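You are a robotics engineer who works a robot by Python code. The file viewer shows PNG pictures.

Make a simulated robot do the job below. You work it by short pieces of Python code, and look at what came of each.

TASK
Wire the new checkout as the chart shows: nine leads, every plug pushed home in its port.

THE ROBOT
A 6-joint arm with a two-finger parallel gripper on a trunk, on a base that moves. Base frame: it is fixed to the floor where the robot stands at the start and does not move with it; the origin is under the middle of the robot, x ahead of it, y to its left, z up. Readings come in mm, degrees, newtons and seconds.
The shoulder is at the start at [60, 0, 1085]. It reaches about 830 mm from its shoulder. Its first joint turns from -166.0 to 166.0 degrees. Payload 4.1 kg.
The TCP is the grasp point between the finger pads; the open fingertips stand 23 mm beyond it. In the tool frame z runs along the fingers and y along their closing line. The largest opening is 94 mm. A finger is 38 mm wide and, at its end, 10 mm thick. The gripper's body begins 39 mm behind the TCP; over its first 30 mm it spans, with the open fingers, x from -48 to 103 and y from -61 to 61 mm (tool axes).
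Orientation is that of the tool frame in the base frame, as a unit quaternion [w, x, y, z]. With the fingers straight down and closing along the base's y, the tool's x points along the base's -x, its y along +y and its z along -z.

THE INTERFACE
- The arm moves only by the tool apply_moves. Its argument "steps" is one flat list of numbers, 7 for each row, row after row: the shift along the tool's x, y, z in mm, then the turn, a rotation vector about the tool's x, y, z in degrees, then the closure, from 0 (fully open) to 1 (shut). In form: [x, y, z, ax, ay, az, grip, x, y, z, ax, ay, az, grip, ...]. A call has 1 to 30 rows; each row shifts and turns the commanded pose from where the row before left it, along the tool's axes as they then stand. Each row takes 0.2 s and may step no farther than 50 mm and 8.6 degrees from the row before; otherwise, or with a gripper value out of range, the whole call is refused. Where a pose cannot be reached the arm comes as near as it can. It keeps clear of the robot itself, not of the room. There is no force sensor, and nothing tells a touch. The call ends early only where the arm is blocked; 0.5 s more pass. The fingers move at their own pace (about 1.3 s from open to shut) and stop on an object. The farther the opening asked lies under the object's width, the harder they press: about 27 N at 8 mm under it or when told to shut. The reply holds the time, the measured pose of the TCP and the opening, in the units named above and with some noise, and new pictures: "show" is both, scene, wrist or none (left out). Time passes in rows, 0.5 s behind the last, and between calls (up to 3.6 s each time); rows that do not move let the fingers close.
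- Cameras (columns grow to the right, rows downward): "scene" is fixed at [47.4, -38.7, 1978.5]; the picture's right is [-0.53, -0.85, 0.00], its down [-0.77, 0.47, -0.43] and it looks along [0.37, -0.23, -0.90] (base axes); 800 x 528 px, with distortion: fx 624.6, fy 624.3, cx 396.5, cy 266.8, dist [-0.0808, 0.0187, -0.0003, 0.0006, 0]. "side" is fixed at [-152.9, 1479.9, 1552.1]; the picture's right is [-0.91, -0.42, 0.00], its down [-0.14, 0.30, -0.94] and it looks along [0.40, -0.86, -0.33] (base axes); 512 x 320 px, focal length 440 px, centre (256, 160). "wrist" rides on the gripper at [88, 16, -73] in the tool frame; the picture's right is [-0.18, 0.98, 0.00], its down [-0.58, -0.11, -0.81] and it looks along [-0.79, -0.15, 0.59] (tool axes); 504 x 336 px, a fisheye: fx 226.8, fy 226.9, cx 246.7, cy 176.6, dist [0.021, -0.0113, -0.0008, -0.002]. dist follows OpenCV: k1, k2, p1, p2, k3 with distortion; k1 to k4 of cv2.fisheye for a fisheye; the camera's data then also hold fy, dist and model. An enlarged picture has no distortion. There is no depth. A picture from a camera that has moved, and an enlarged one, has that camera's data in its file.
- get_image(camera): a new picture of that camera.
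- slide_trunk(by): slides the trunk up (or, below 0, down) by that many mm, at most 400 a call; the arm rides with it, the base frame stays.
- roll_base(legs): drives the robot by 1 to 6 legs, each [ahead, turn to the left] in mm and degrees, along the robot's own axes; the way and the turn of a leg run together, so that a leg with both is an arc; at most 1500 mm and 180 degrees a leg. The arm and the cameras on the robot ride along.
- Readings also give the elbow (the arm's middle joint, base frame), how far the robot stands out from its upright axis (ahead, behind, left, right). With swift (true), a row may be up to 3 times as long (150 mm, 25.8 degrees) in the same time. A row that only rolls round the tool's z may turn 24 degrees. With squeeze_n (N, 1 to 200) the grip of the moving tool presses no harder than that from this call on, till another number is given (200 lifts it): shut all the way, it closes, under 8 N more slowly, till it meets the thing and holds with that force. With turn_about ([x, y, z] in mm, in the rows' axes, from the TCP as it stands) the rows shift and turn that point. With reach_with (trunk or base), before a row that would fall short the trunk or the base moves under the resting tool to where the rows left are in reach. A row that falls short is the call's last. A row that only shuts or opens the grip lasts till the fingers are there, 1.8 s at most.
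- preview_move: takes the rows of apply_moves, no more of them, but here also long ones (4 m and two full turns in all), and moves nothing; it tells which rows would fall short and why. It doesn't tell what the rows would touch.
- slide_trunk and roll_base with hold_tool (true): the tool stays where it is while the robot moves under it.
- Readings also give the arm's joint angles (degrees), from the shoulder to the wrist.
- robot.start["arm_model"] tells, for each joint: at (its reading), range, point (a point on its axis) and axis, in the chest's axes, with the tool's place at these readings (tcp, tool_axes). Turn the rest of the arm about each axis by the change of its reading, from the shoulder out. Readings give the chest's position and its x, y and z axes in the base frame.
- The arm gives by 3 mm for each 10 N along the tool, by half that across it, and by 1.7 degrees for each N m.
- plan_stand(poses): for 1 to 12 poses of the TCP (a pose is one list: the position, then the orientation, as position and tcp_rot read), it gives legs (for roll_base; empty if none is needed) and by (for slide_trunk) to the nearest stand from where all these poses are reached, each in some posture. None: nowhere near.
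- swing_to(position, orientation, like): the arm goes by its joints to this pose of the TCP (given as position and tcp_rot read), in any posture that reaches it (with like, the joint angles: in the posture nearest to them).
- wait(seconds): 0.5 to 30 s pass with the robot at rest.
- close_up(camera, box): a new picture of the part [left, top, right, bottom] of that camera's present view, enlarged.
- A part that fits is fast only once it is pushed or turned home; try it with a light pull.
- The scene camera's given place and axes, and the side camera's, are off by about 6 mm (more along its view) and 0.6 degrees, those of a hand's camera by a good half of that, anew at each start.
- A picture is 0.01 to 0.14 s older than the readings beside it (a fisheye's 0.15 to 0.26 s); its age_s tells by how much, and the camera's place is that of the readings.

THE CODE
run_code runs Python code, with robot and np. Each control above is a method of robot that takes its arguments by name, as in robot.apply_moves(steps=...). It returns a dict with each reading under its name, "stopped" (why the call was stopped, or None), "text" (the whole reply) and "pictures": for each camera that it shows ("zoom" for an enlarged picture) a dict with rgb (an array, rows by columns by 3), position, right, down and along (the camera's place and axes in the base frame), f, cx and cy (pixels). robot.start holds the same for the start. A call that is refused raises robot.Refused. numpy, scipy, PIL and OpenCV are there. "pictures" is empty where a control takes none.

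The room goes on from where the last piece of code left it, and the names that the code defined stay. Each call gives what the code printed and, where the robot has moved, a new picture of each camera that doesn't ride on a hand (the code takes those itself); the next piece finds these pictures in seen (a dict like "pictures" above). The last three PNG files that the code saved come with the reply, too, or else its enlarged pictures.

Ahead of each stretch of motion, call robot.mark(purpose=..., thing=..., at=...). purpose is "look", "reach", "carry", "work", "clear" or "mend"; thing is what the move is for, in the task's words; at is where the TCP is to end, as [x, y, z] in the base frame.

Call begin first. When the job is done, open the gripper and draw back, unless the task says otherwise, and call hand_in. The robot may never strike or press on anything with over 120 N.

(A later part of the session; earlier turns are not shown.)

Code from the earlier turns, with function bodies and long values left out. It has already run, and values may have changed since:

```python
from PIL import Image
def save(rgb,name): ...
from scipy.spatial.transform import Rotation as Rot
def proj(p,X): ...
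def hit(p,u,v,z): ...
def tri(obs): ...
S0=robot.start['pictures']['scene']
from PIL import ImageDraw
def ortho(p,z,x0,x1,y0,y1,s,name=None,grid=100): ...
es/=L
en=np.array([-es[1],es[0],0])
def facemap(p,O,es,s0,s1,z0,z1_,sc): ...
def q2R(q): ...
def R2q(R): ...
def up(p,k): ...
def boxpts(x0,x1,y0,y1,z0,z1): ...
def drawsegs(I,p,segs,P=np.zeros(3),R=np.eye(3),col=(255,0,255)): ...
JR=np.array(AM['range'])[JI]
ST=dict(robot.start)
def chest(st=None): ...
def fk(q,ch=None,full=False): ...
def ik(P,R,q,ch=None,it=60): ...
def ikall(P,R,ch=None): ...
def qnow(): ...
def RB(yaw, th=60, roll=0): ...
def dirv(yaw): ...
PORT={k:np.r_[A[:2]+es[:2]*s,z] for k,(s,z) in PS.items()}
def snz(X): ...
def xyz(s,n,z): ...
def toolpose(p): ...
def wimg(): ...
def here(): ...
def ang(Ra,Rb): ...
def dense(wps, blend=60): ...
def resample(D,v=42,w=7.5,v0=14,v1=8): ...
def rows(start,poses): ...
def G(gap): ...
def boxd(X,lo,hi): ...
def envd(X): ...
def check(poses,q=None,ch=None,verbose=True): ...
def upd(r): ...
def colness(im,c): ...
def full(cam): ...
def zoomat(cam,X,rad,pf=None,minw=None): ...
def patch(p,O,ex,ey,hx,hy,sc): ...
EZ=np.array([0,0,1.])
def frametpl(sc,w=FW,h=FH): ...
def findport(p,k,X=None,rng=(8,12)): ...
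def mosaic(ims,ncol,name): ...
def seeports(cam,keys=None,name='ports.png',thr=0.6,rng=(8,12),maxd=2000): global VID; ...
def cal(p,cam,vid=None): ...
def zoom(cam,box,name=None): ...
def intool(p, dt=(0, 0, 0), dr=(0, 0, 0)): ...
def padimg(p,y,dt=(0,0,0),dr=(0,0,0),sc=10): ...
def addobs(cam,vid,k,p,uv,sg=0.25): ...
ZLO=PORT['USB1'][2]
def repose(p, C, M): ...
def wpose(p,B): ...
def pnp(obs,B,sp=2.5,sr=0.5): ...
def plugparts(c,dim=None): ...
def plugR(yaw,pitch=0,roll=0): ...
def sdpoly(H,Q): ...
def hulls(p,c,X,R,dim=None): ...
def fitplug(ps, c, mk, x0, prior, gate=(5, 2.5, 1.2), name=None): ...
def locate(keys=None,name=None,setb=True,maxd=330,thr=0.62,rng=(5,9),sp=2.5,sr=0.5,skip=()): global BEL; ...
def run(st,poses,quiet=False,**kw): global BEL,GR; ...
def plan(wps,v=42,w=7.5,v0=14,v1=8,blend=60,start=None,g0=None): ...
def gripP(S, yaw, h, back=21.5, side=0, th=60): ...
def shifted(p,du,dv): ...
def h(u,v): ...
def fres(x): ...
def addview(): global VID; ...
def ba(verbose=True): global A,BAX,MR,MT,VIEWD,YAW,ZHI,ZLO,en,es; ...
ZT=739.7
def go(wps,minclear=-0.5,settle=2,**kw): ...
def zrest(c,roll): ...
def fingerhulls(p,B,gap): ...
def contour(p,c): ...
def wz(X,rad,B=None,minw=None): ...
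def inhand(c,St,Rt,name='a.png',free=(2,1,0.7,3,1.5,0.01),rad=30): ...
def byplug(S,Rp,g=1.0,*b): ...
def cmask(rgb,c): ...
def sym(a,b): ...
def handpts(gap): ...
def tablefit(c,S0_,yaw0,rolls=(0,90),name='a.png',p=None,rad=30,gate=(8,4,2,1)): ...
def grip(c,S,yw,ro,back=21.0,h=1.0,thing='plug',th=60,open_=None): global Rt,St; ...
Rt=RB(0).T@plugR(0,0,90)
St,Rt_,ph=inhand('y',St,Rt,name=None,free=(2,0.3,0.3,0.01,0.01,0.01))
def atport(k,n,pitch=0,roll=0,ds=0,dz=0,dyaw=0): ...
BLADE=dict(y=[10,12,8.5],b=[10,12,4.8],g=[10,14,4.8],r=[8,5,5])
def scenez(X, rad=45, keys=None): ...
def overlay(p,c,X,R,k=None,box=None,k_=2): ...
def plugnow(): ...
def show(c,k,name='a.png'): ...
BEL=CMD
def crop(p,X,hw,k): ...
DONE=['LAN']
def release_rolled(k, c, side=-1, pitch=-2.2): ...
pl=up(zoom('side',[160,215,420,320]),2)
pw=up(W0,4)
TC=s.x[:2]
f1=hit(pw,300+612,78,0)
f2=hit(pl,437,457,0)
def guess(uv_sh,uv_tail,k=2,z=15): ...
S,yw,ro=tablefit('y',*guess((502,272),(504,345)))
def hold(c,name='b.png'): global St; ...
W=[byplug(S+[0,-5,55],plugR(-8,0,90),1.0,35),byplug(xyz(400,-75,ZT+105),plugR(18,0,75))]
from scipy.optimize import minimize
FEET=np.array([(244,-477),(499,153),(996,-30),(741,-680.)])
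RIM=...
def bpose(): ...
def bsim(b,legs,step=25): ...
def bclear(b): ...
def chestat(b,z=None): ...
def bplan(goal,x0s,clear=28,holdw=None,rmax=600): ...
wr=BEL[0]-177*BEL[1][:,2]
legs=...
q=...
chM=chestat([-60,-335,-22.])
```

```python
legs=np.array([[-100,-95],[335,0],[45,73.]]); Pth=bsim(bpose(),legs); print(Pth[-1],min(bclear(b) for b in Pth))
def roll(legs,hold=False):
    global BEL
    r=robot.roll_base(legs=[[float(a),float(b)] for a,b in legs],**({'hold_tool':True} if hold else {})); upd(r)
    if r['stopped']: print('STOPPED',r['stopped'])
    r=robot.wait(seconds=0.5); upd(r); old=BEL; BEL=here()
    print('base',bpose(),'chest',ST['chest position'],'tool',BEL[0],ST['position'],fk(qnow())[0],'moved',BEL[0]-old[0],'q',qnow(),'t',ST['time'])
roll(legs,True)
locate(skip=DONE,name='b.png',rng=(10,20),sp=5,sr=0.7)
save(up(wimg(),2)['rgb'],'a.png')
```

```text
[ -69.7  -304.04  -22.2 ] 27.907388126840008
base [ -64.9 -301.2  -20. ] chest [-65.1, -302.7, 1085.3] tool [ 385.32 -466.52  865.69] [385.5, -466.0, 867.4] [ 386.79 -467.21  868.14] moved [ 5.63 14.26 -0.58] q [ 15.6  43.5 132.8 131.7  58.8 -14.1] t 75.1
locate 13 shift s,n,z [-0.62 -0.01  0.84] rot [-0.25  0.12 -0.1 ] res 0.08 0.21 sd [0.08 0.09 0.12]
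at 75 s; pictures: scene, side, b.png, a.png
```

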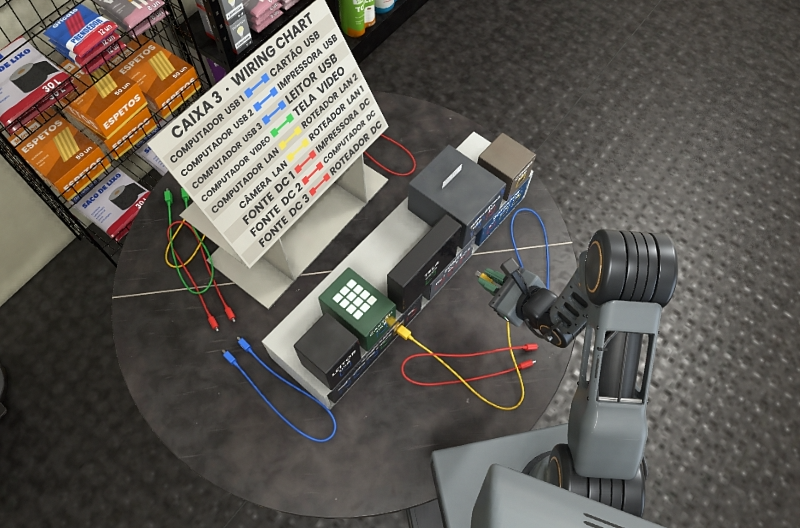

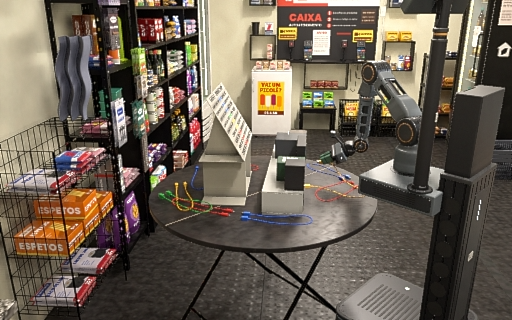

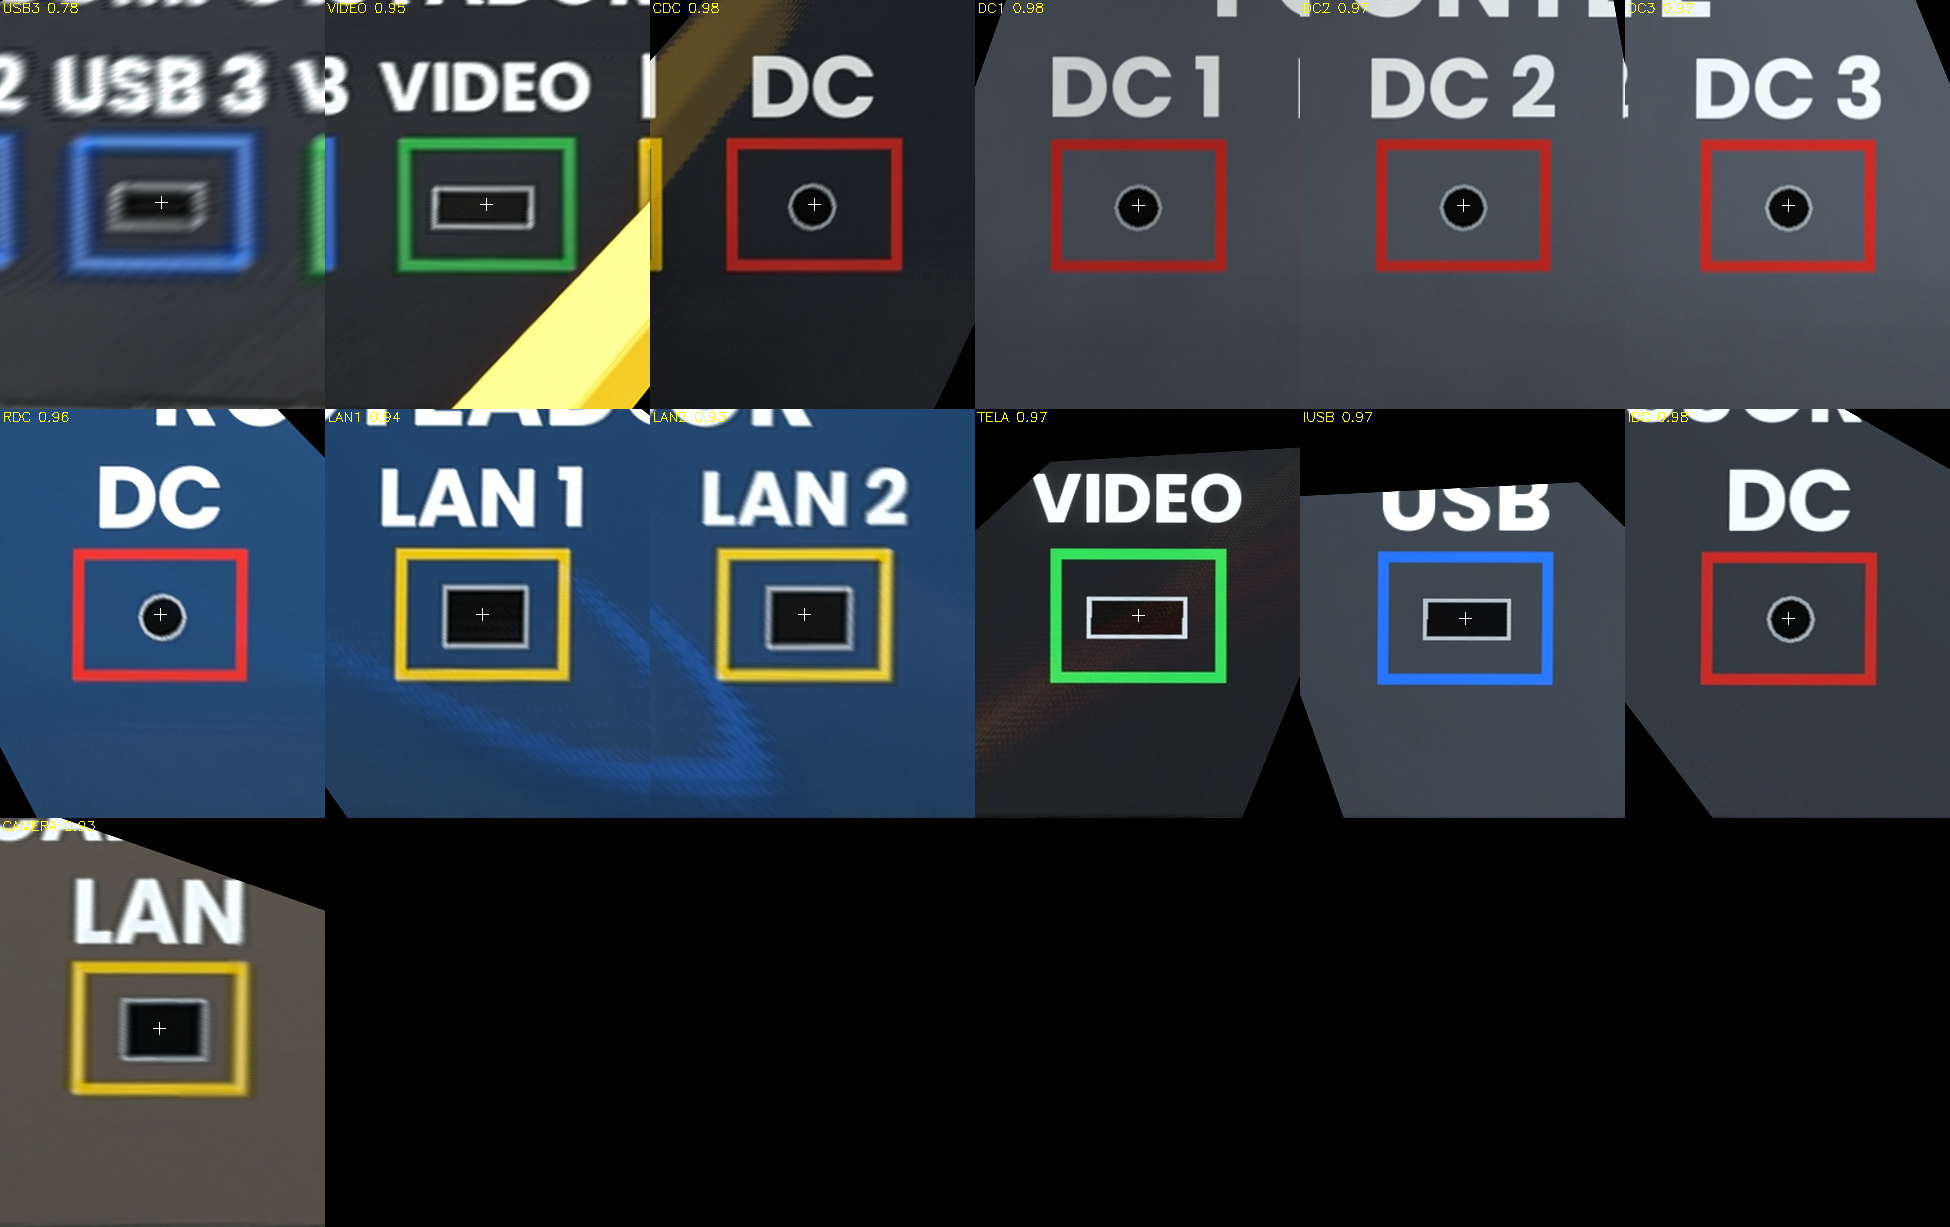

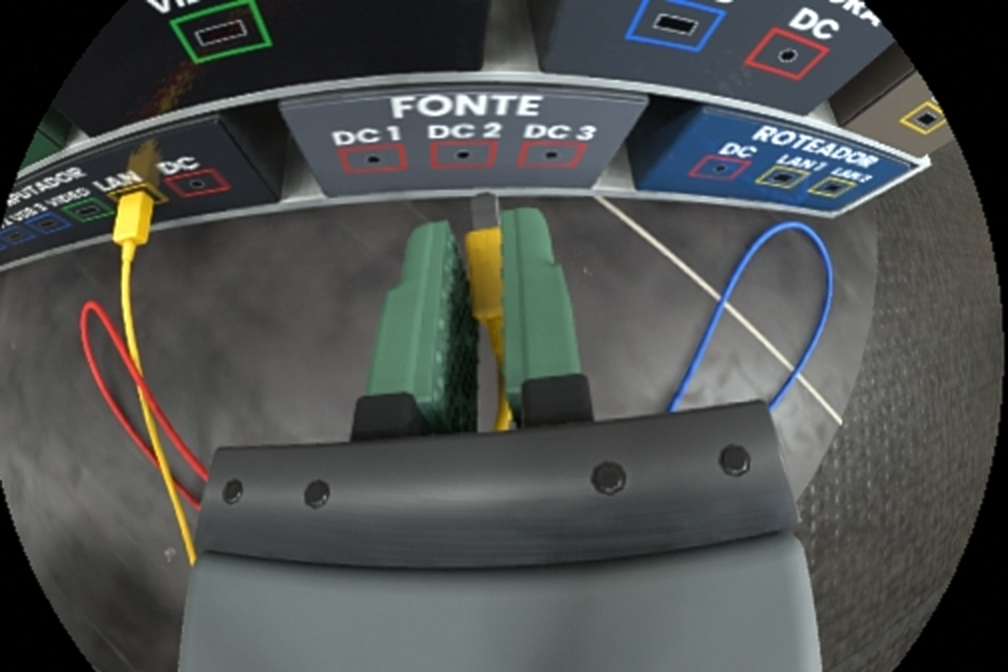

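```python
BLADE['y']=[13,12,8.5]
W=[byplug(xyz(560,-62,ZT+92),plugR(18,-4,25),1.0,50),byplug(xyz(614,-40,ZLO+10),plugR(18,-4,4),1.0,20),byplug(*atport('LAN2',-19,-3.5,2))]
go(W,v=30,w=8,v1=4)
locate(skip=DONE,rng=(7,7)); show('y','LAN2')
save(up(zoom('side',[290,150,376,204]),2)['rgb'],'b.png')
```

```text
rows 12 clear {'table': (7.4, 11, 18), 'rack': (21.3, 11, 35), 'chart': (302.7, 11, 35)} ikerr 0.0 margin [140.  41.  15.  15.  43.  90.] maxstep [1. 5. 7. 2. 2. 8.] end [ 22.  77.  86. 149.  72. -82.]
aim [ 494.13 -652.84  792.29] cam [ 1.52  0.59 -1.28] read [ 2.87  0.34 -0.69] fk [ 2.61 -0.42  0.52] rot 0.36 gap 12.2 q [ 21.4  77.6  85.8 149.   71.8 -81.3] t 77.9 trunk 75.0
locate 3 shift s,n,z [-0.84  1.01 -1.47] rot [-0.04 -0.2  -0.17] res 0.04 0.04 sd [0.33 0.26 0.22]
shoulder from port s,n,z [ -0.74 -18.04  -1.02] scene reg [[0.8, 2.5], [1.0, 2.3], [0.7, 2.5], [1.1, 2.5], [0.9, 2.6], [1.0, 2.5]]
at 78 s; pictures: scene, side, a.png, b.png
```

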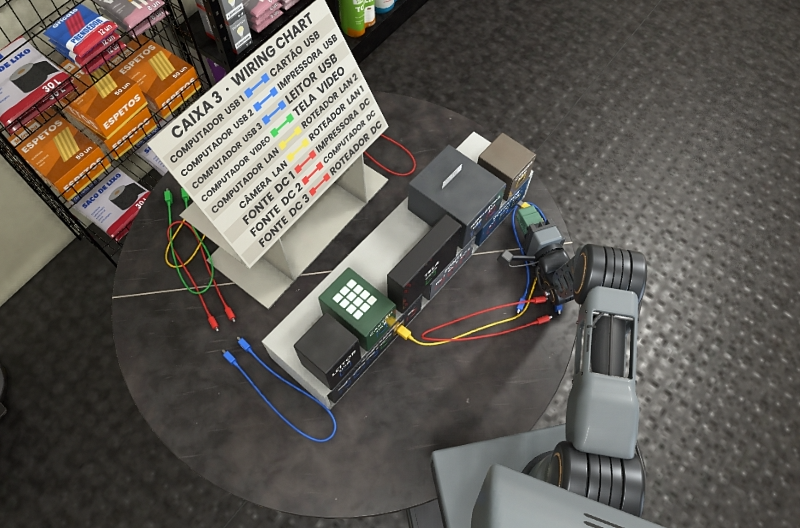

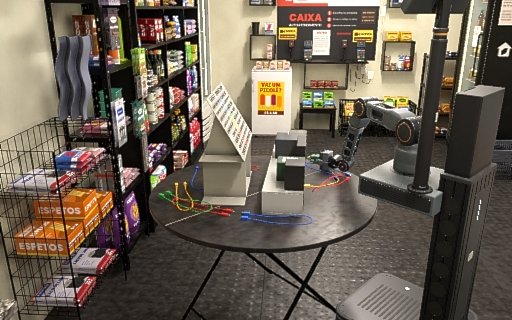

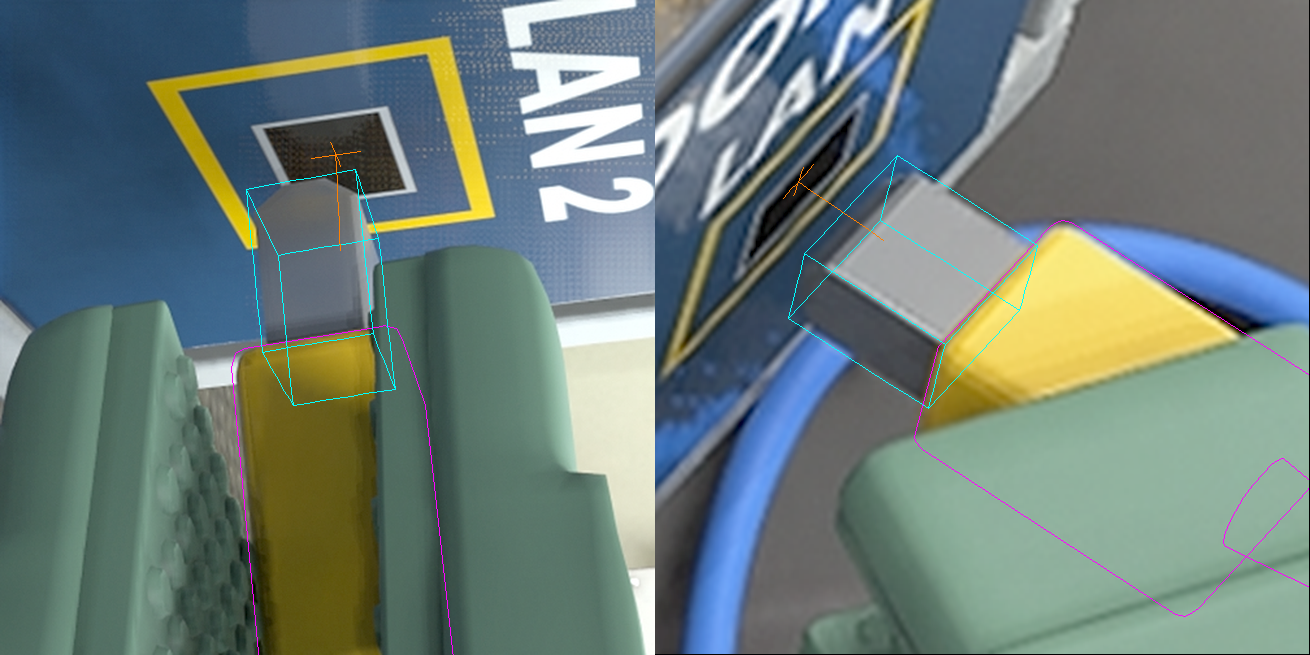

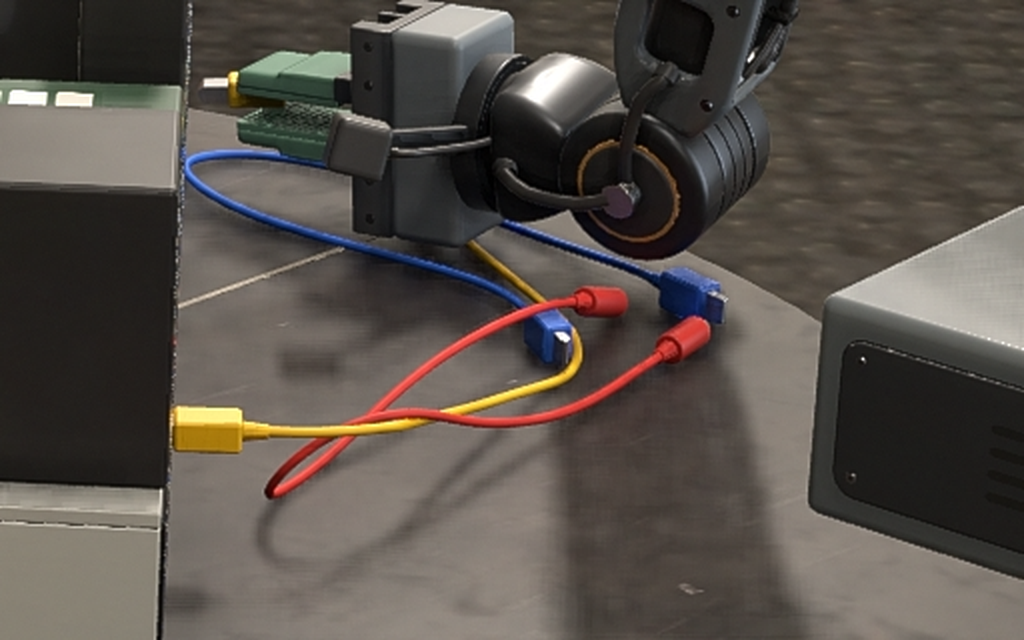

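```python
St[1]=0
def seatpic(k):
    ps=scenez(PORT[k]); return crop(ps,PORT[k]-5*en,60,4)
def push(k,c,p0=-3.3,p1=-2.2,r0=1.5,r1=0.5,over=6,base=0,ds=0,dz=0):
    b=BLADE[c][0]
    W=[byplug(*atport(k,-b-1.5,p0,base+r0,ds,dz),1.0,1),byplug(*atport(k,-3,(p0+p1)/2,base+r1,ds,dz),1.0,1),byplug(*atport(k,over,p1,base+r1,ds,dz))]
    robot.mark(purpose='work',thing='push the plug home in '+NAME[k],at=list(W[-1][0]))
    e0=np.array(ST['position'])-BEL[0]
    go(W,v=3.2,v0=3,v1=2,minclear=-over-2)
    lag=np.array(ST['position'])-BEL[0]-e0; print('lag s,n,z',lag@es,lag@en,lag[2])
    X,R=plugnow(); pw=wz(X+R@[-over-4,0,0],20)
    return seatpic(k),np.clip(255*(pw['rgb']/255.)**0.75,0,255).astype(np.uint8)
def pull(k,p1=-2.2,r1=0.5,base=0,n=-2.5,ds=0,dz=0):
    w=byplug(*atport(k,n,p1,base+r1,ds,dz)); robot.mark(purpose='work',thing='light pull on the plug in '+NAME[k],at=list(w[0])); r0=np.array(ST['position'])
    go([w],v=3,v0=3,v1=1.5,minclear=-9); print('came back by',(r0-np.array(ST['position']))@en)
    X,R=plugnow(); pw=wz(X+R@[-4,0,0],20)
    return seatpic(k),np.clip(255*(pw['rgb']/255.)**0.75,0,255).astype(np.uint8)
NAME=dict(USB1='COMPUTADOR USB 1',USB2='COMPUTADOR USB 2',USB3='COMPUTADOR USB 3',VIDEO='COMPUTADOR VIDEO',LAN='COMPUTADOR LAN',CDC='COMPUTADOR DC',DC1='FONTE DC 1',DC2='FONTE DC 2',DC3='FONTE DC 3',RDC='ROTEADOR DC',LAN1='ROTEADOR LAN 1',LAN2='ROTEADOR LAN 2',LEITOR='LEITOR USB',CARTAO='CARTAO USB',TELA='TELA VIDEO',IUSB='IMPRESSORA USB',IDC='IMPRESSORA DC',CAMERA='CAMERA LAN')
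i1=push('LAN2','y'); mosaic(list(i1),2,'a.png')
```

```text
rows 8 clear {'table': (4.1, 7, 18), 'rack': (-3.4, 7, 35), 'chart': (282.1, 7, 35)} ikerr 0.0 margin [143.  38.  61.  12.  43.  90.] maxstep [0. 0. 1. 0. 0. 0.] end [ 19.  80.  82. 152.  72. -82.]
aim [ 517.82 -645.19  790.64] cam [-4.71 -4.02  1.46] read [-3.92 -1.91  0.16] fk [-3.7  -2.14  1.68] rot 0.34 gap 12.2 q [ 19.2  79.3  82.5 151.7  71.6 -82. ] t 80.0 trunk 75.0
lag s,n,z -0.7742413380613284 -6.150264208142852 -0.6128587726169599
at 80 s; pictures: scene, side, a.png
```

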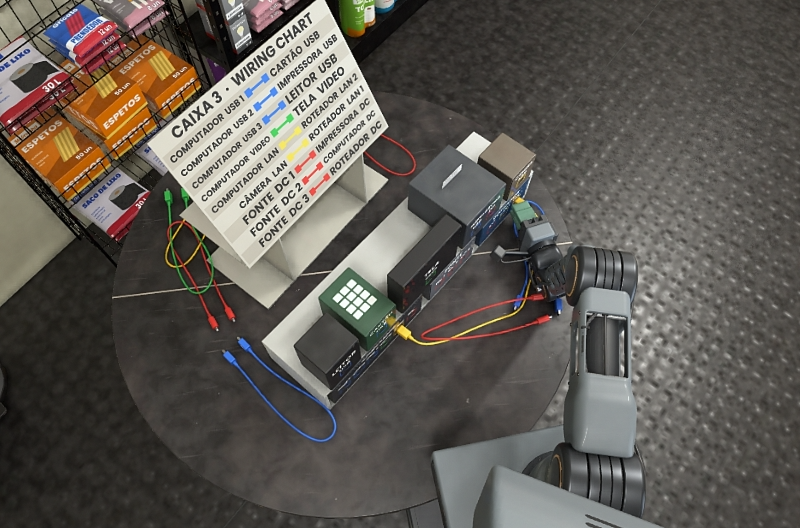

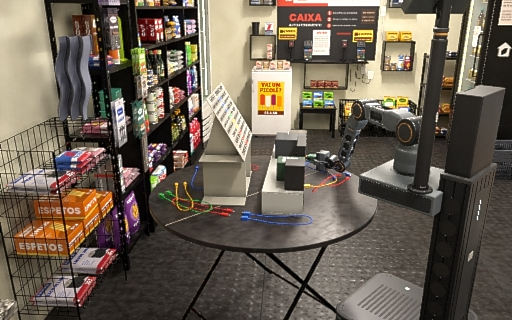

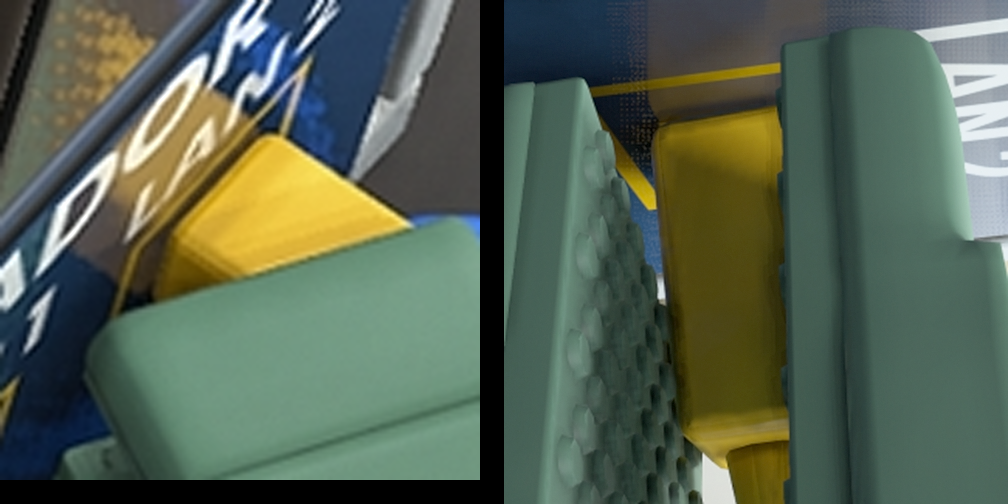

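```python
i2=pull('LAN2'); mosaic(list(i2),2,'a.png')
pb=cal(zoom('scene',[390,240,590,372]),'scene'); save(up(pb,1.5)['rgb'],'b.png')
save(up(zoom('side',[295,160,360,201]),2)['rgb'],'c.png')
```

```text
rows 4 clear {'table': (4.1, 0, 18), 'rack': (-0.9, 0, 35), 'chart': (284.1, 0, 35)} ikerr 0.0 margin [144.  38.  64.  12.  43.  90.] maxstep [0. 0. 0. 0. 0. 0.] end [ 20.  79.  83. 151.  72. -82.]
aim [ 509.73 -647.79  790.64] cam [ 4.51 -1.55  1.91] read [4.07 0.19 0.16] fk [3.96 0.49 1.83] rot 0.36 gap 12.2 q [ 19.7  79.2  82.5 150.5  71.7 -81.7] t 81.3 trunk 75.0
came back by 0.24853782382018821
at 81 s; pictures: scene, side, a.png, b.png, c.png
```

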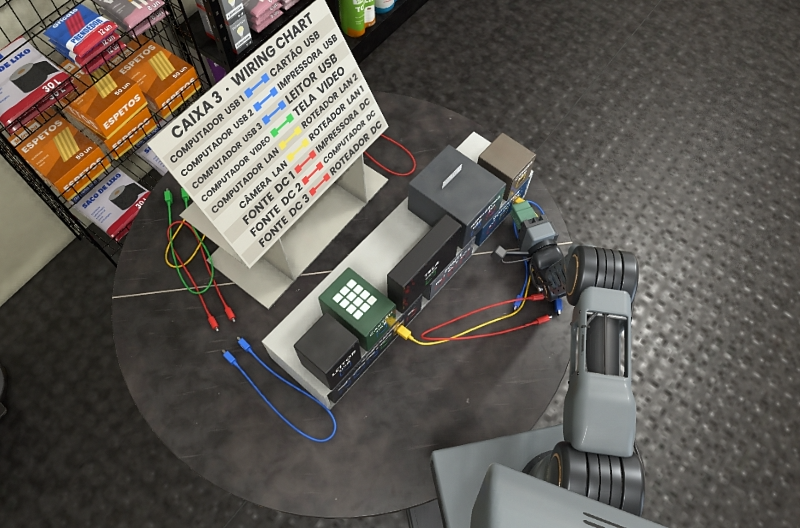

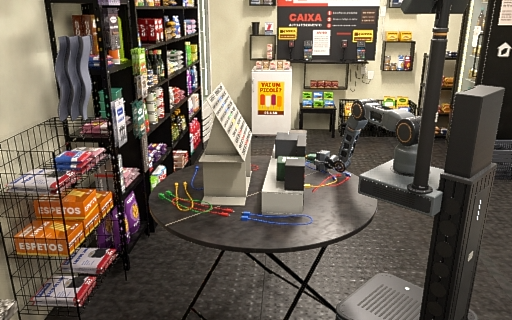

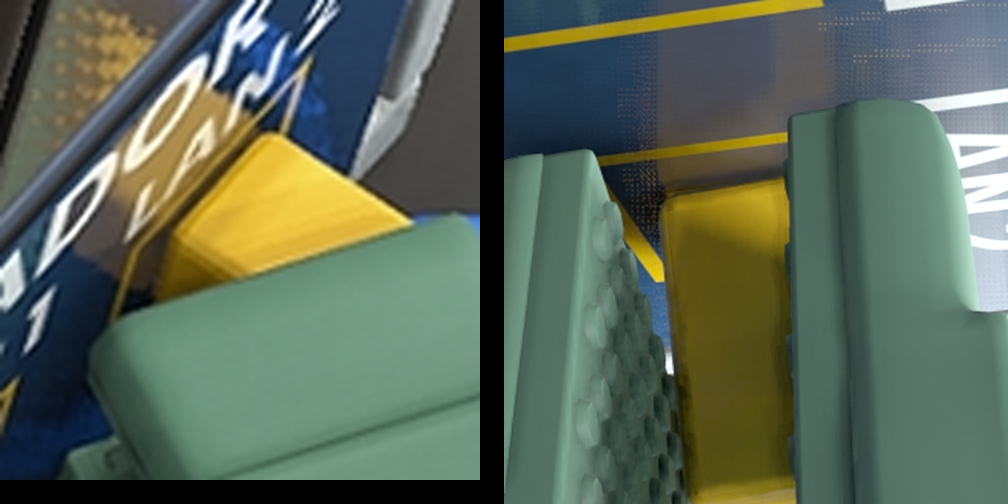

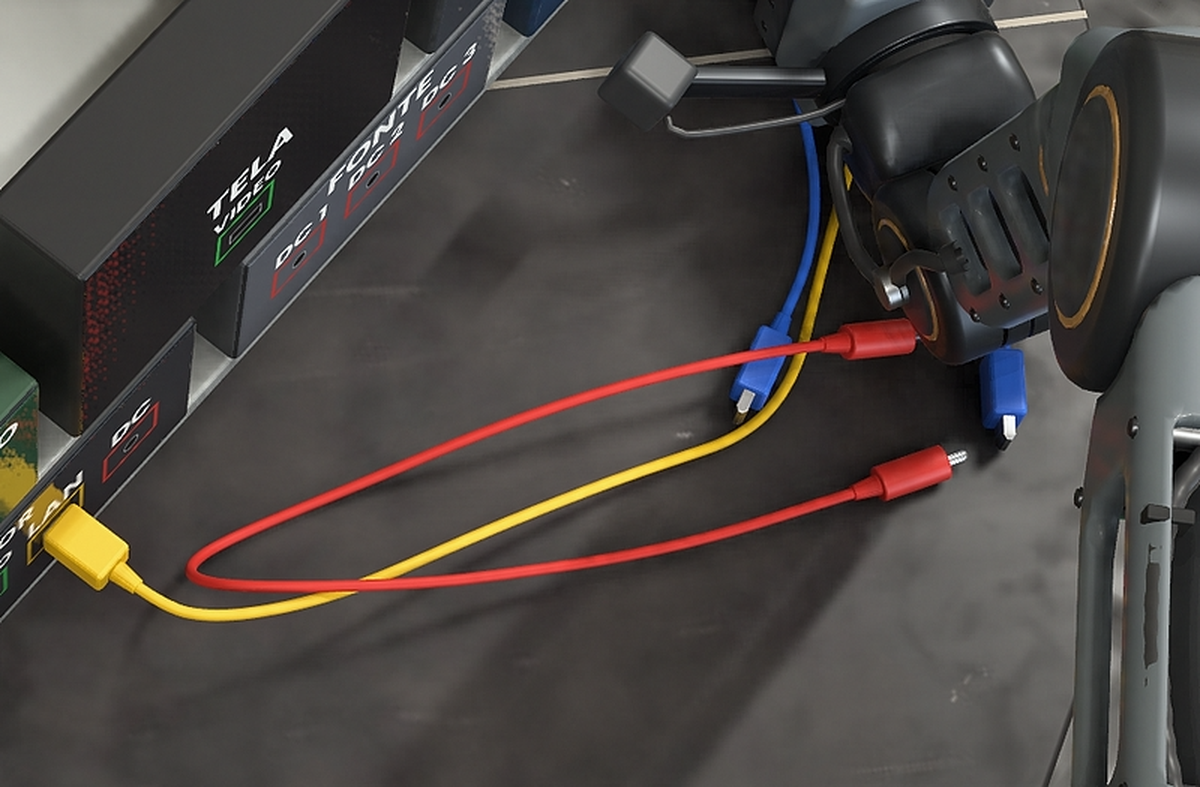

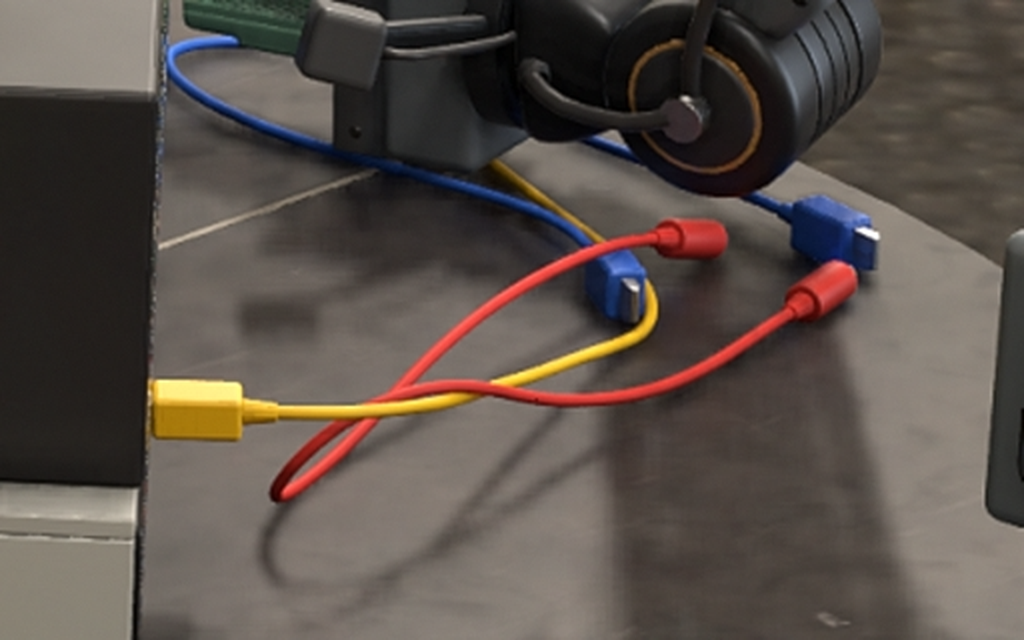

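```python
DONE=['LAN','LAN2']
def RV(az,tilt=0,taz=None):
    # fingers down, tool x (camera side) towards azimuth az; tilt leans the fingers towards taz
    x=dirv(az); z=-EZ; R=np.stack([x,np.cross(z,x),z],1)
    return Rot.from_rotvec(dirv((az if taz is None else taz)-90)*np.radians(tilt)).as_matrix()@R
W=release_rolled('LAN2','y')
W+=[(xyz(570,-80,ZT+140),RB(18,55,-65),G(26),50),(xyz(600,-135,ZT+175),RV(165,8),G(36))]
robot.mark(purpose='reach',thing='right-hand blue USB lead',at=list(xyz(620,-110,ZT+24)))
st,poses=plan(W,v=35,w=8,v0=7); qs,*_=check(poses); print(np.round(qs))
```

```text
rows 22 clear {'table': (5.0, 0, 18), 'rack': (10.1, 0, 35), 'chart': (285.1, 0, 35)} ikerr 0.0 margin [135.  40.  40.  12.  40.  88.] maxstep [ 2.  7.  7. 12.  8.  8.] end [ 19.  55.  67.  -4.  66. -23.]
[[ 20.  78.  86. 151.  74. -84.]
 [ 20.  74.  93. 152.  75. -82.]
 [ 21.  67.  99. 152.  71. -75.]
 [ 21.  60. 105. 150.  66. -67.]
 [ 24.  54. 107. 142.  58. -61.]
 [ 26.  53. 106. 132.  54. -59.]
 [ 27.  52. 104. 122.  50. -57.]
 [ 28.  51. 102. 112.  47. -54.]
 [ 28.  50.  99. 100.  45. -49.]
 [ 29.  50.  96.  89.  43. -44.]
 [ 29.  50.  93.  77.  43. -38.]
 [ 29.  50.  90.  66.  44. -33.]
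 [ 28.  50.  87.  55.  45. -29.]
 [ 27.  50.  84.  46.  48. -25.]
 [ 26.  51.  81.  37.  50. -23.]
 [ 25.  51.  77.  29.  53. -21.]
 [ 24.  52.  75.  21.  56. -20.]
 [ 23.  53.  72.  14.  59. -20.]
 [ 22.  54.  70.   8.  62. -20.]
 [ 21.  54.  68.   2.  64. -21.]
 [ 20.  55.  67.  -1.  65. -22.]
 [ 19.  55.  67.  -4.  66. -23.]]
at 82 s; pictures: scene, side
```

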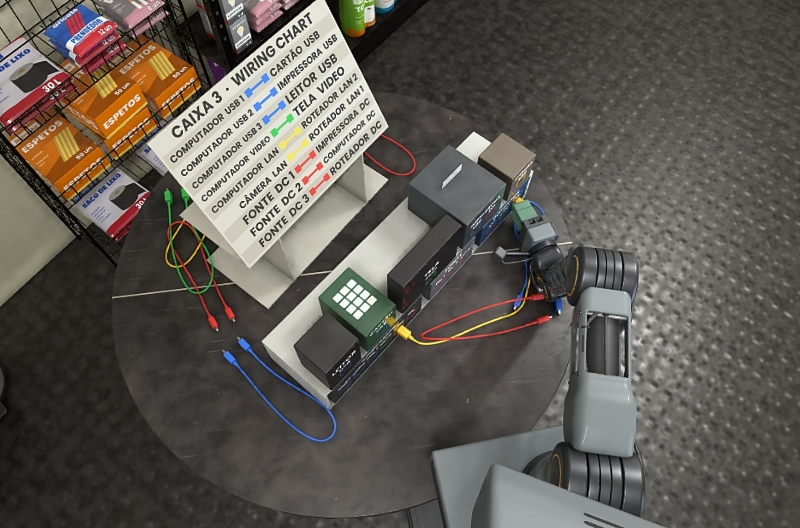

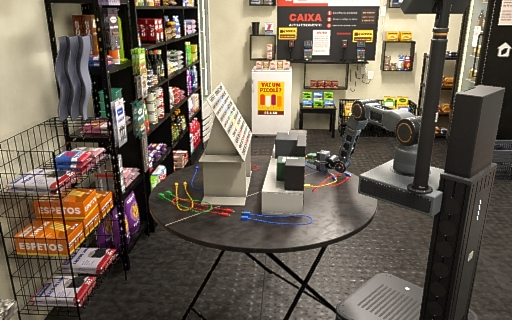

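```python
W[-1]=(xyz(600,-140,ZT+150),RV(165,-10),G(36))
go(W,v=35,w=8,v0=7,minclear=-1)
locate(skip=DONE)
save(up(wimg(),2)['rgb'],'a.png')
pb=cal(zoom('scene',[440,185,620,345]),'scene'); save(up(pb,1.4)['rgb'],'b.png')
```

```text
rows 21 clear {'table': (5.0, 0, 18), 'rack': (10.1, 0, 35), 'chart': (285.1, 0, 35)} ikerr 0.0 margin [135.  40.  40.  12.  40.  88.] maxstep [ 2.  7.  7. 10.  7.  8.] end [ 22.  48.  84.   7.  39. -33.]
aim [ 411.72 -686.33  889.7 ] cam [ 0.76 -2.21  2.1 ] read [ 1.98 -2.57  2.9 ] fk [ 0.95 -1.05  2.35] rot 0.37 gap 35.3 q [ 22.4  48.3  83.9   7.6  39.3 -33.2] t 87.2 trunk 75.0
locate 6 shift s,n,z [ 0.83 -0.84  1.17] rot [0.14 0.15 0.16] res 0.09 0.21 sd [0.45 0.32 0.52]
at 87 s; pictures: scene, side, a.png, b.png
```

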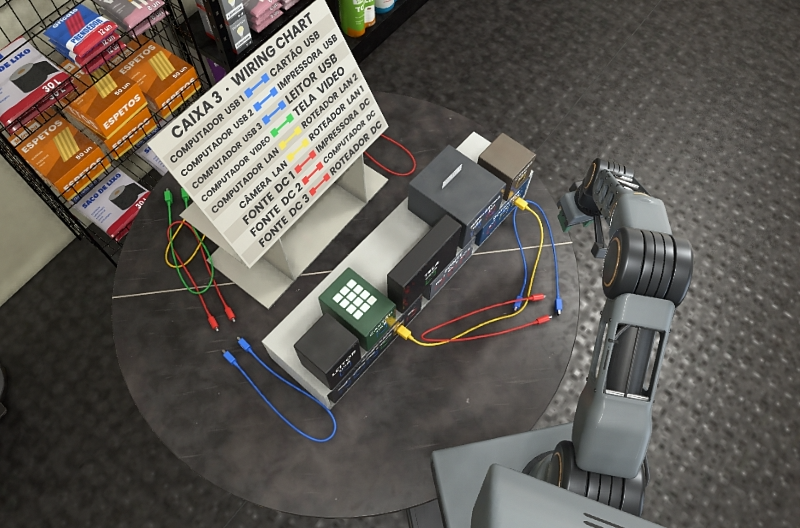

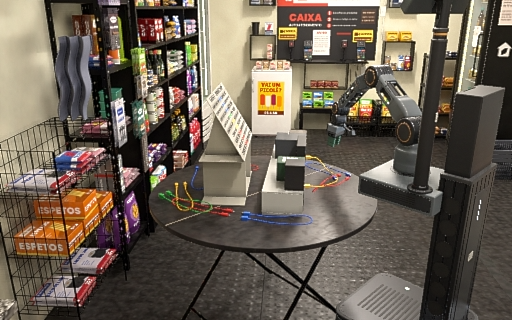

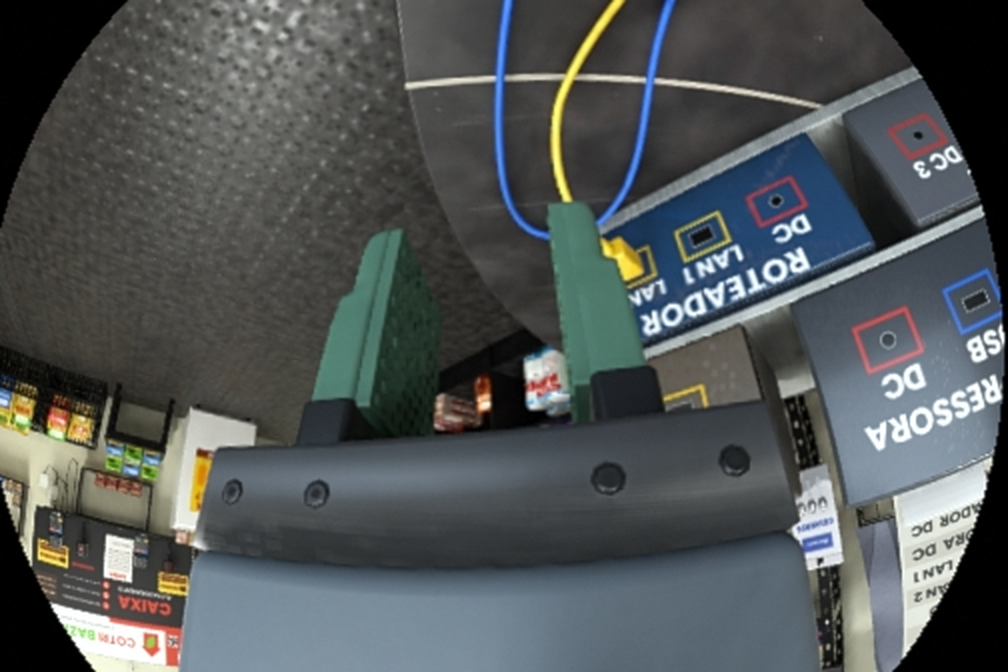

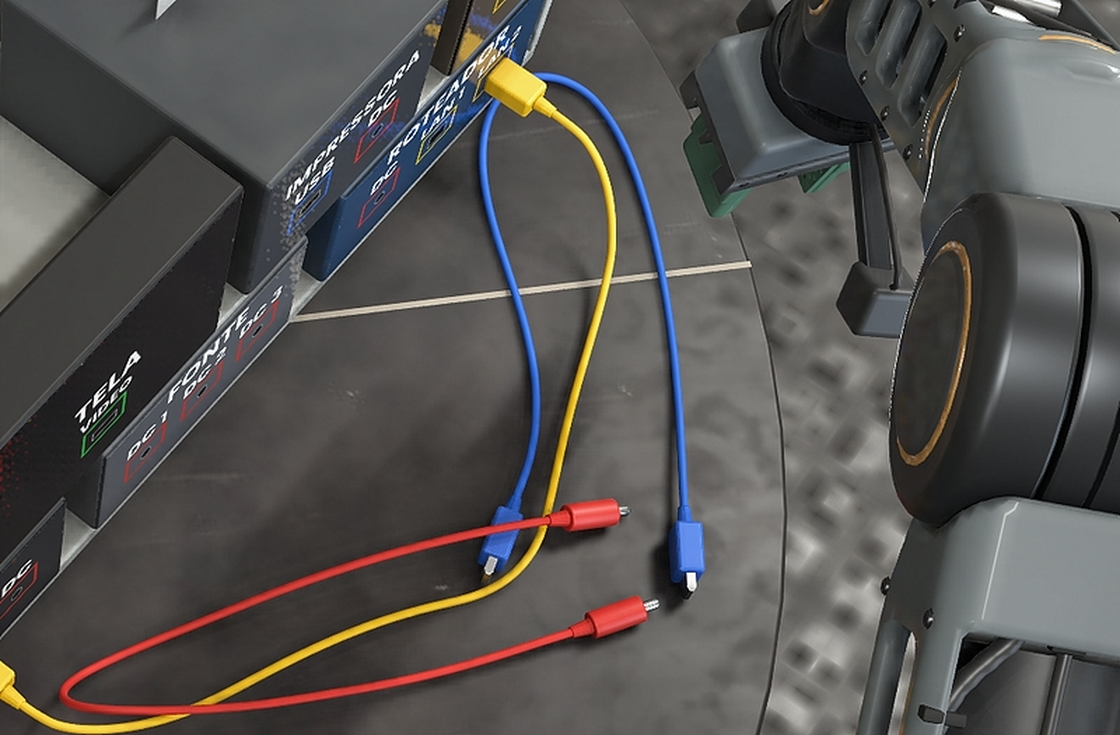

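```python
def smap(p,z,s0,s1,n0,n1,sc,name=None,grid=50):
    O=xyz((s0+s1)/2,(n0+n1)/2,z); im=patch(p,O,es,en,(s1-s0)/2,(n1-n0)/2,sc); I=Image.fromarray(im); d=ImageDraw.Draw(I)
    for s_ in range(int(np.ceil(s0/grid))*grid,int(s1)+1,grid):
        d.text(((s_-s0)*sc-8,2),str(s_),fill=(255,255,0))
        for n_ in range(int(np.ceil(n0/grid))*grid,int(n1)+1,grid):
            a,b=(s_-s0)*sc,(n1-n_)*sc; d.line([(a-3,b),(a+3,b)],fill=(0,255,255)); d.line([(a,b-3),(a,b+3)],fill=(0,255,255))
    for n_ in range(int(np.ceil(n0/grid))*grid,int(n1)+1,grid): d.text((2,(n1-n_)*sc-5),str(n_),fill=(255,255,0))
    if name: I.save(name)
    return np.array(I)
smap(pb,742,380,720,-300,20,3,'a.png')
pw=up(wpose(wimg(),BEL),2); pb14=up(pb,1.4)
for uv in[(535,235),(515,222),(503,190),(499,140),(501,80)]: print('blue',snz(hit(pw,*uv,742)))
for a,b in[((565,190),(575,128)),((556,140),(604,175)),((573,72),(612,245))]: print('yellow',snz(tri([(pw,*a),(pb14,*b)])[0]))
```

```text
blue [667.88 -20.55 742.  ]
blue [668.93 -39.66 742.  ]
blue [655.2  -65.94 742.  ]
blue [631.27 -94.96 742.  ]
blue [ 604.87 -121.69  742.  ]
yellow [629.84 -45.5  753.9 ]
yellow [613.64 -75.   754.5 ]
yellow [ 578.92 -105.03  764.5 ]
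at 87 s; pictures: a.png
```

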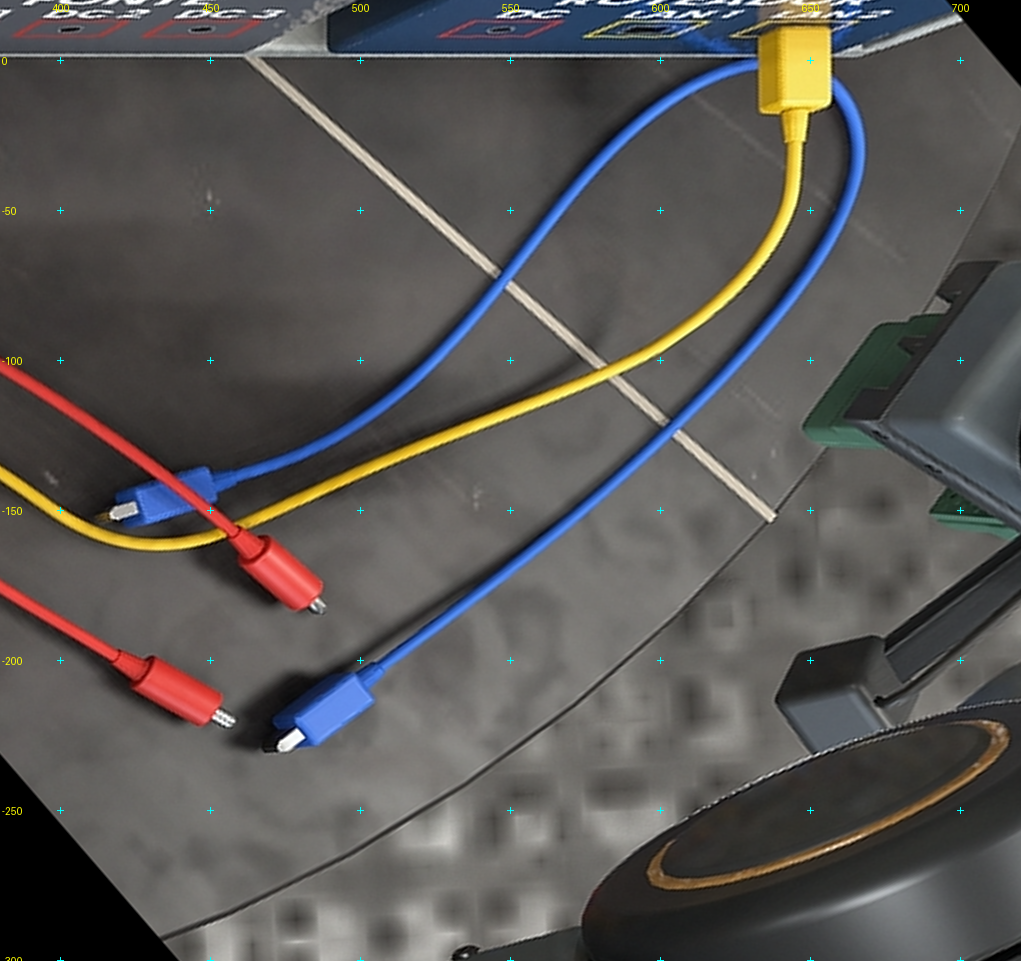

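```python
def cableP(X,R,h=0.2):
    # TCP such that the fingers' lowest edge is h above the table, the contact patch at X
    c=np.array([(x,0,23) for x in(-19,19)]); w=c@R.T; i=w[:,2].argmin(); tilt=abs(w[0,2]-w[1,2])
    k=c[i]*[max(0.0,min(1,1-2.5/max(tilt,1e-3))),1,1]
    P=np.r_[X[:2],0]-R@k; P[2]=ZT+h-w[i,2]; return P
Rc=RV(172,-15); Xc=xyz(662,-53,742); Pc=cableP(Xc,Rc)
robot.mark(purpose='reach',thing='right-hand blue USB lead',at=list(Pc))
go([(Pc+[-8,-2,45],Rc,G(24),25),(Pc,Rc,G(18))],v=28,v1=3,settle=0)
run(BEL,[(BEL[0],BEL[1],1.0)]*2)
p=wz(Xc,45); save(p['rgb'],'a.png')
```

```text
rows 9 clear {'table': (0.2, 8, 8), 'rack': (7.5, 8, 50), 'chart': (297.0, 6, 42)} ikerr 0.0 margin [142.  33.  33. 153.  68. 134.] maxstep [1. 6. 9. 1. 2. 1.] end [ 19.  85.  35.  10.  47. -37.]
aim [ 521.2  -719.74  767.03] cam [3.75 0.65 0.33] read [ 1.8  -0.56  1.27] fk [ 2.37 -0.6   0.35] rot 0.24 gap 18.2 q [ 18.8  86.   33.1  10.2  48.6 -36.8] t 89.5 trunk 75.0
aim [ 521.2  -719.74  767.03] cam [ 4.51  0.63 -0.14] read [2.8  0.14 1.47] fk [2.37 0.44 0.25] rot 0.28 gap 2.7 q [ 18.7  85.9  33.3  10.1  48.6 -36.7] t 90.5 trunk 75.0
at 91 s; pictures: scene, side, a.png
```

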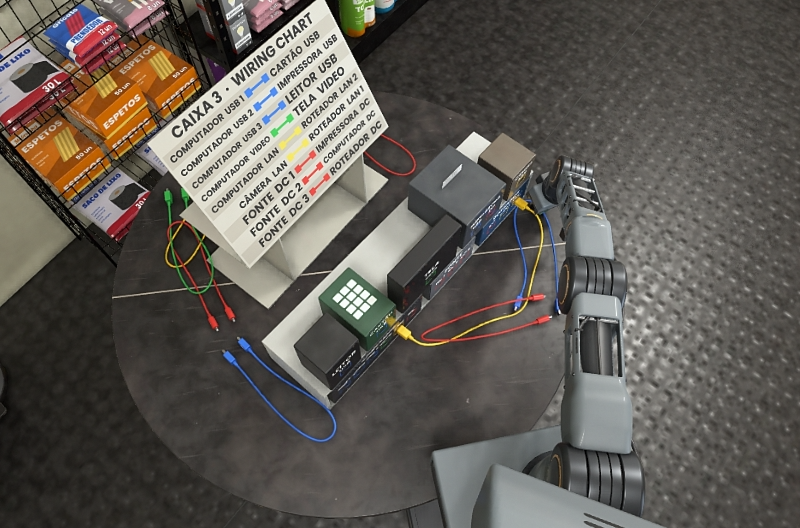

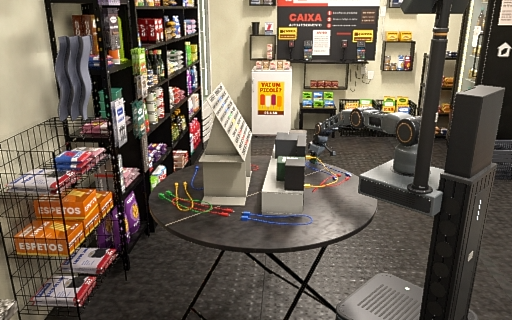

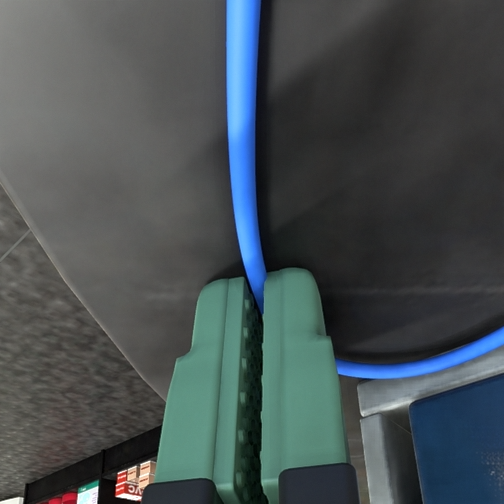

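```python
robot.mark(purpose='carry',thing='blue USB lead to the left end of the rack',at=[262,-330,768])
W=[(xyz(712,-100,ZT+55),RV(165,-30,140),1.0,40),(xyz(770,-200,ZT+110),RV(160,-32,130),1.0,70),(xyz(720,-290,ZT+290),RV(160,-15,125),1.0)]
go(W,v=32,v0=8,v1=14,settle=0)
save(up(zoom('side',[290,100,420,200]),2)['rgb'],'a.png')
```

```text
rows 14 clear {'table': (4.2, 0, 35), 'rack': (17.6, 0, 50), 'chart': (306.7, 0, 42)} ikerr 0.0 margin [125.  37.  40. 154.  61. 132.] maxstep [ 2.  4.  8.  2. 10.  2.] end [ 39.  43.  68.   1.  54. -40.]
aim [ 305.76 -846.56 1029.7 ] cam [ 2.52 -2.71 -1.12] read [ 2.24 -1.74 -1.9 ] fk [ 1.77 -1.2  -0.26] rot 0.10 gap 2.7 q [ 39.2  43.3  67.7   1.2  54.1 -39.8] t 94.3 trunk 75.0
at 94 s; pictures: scene, side, a.png
```

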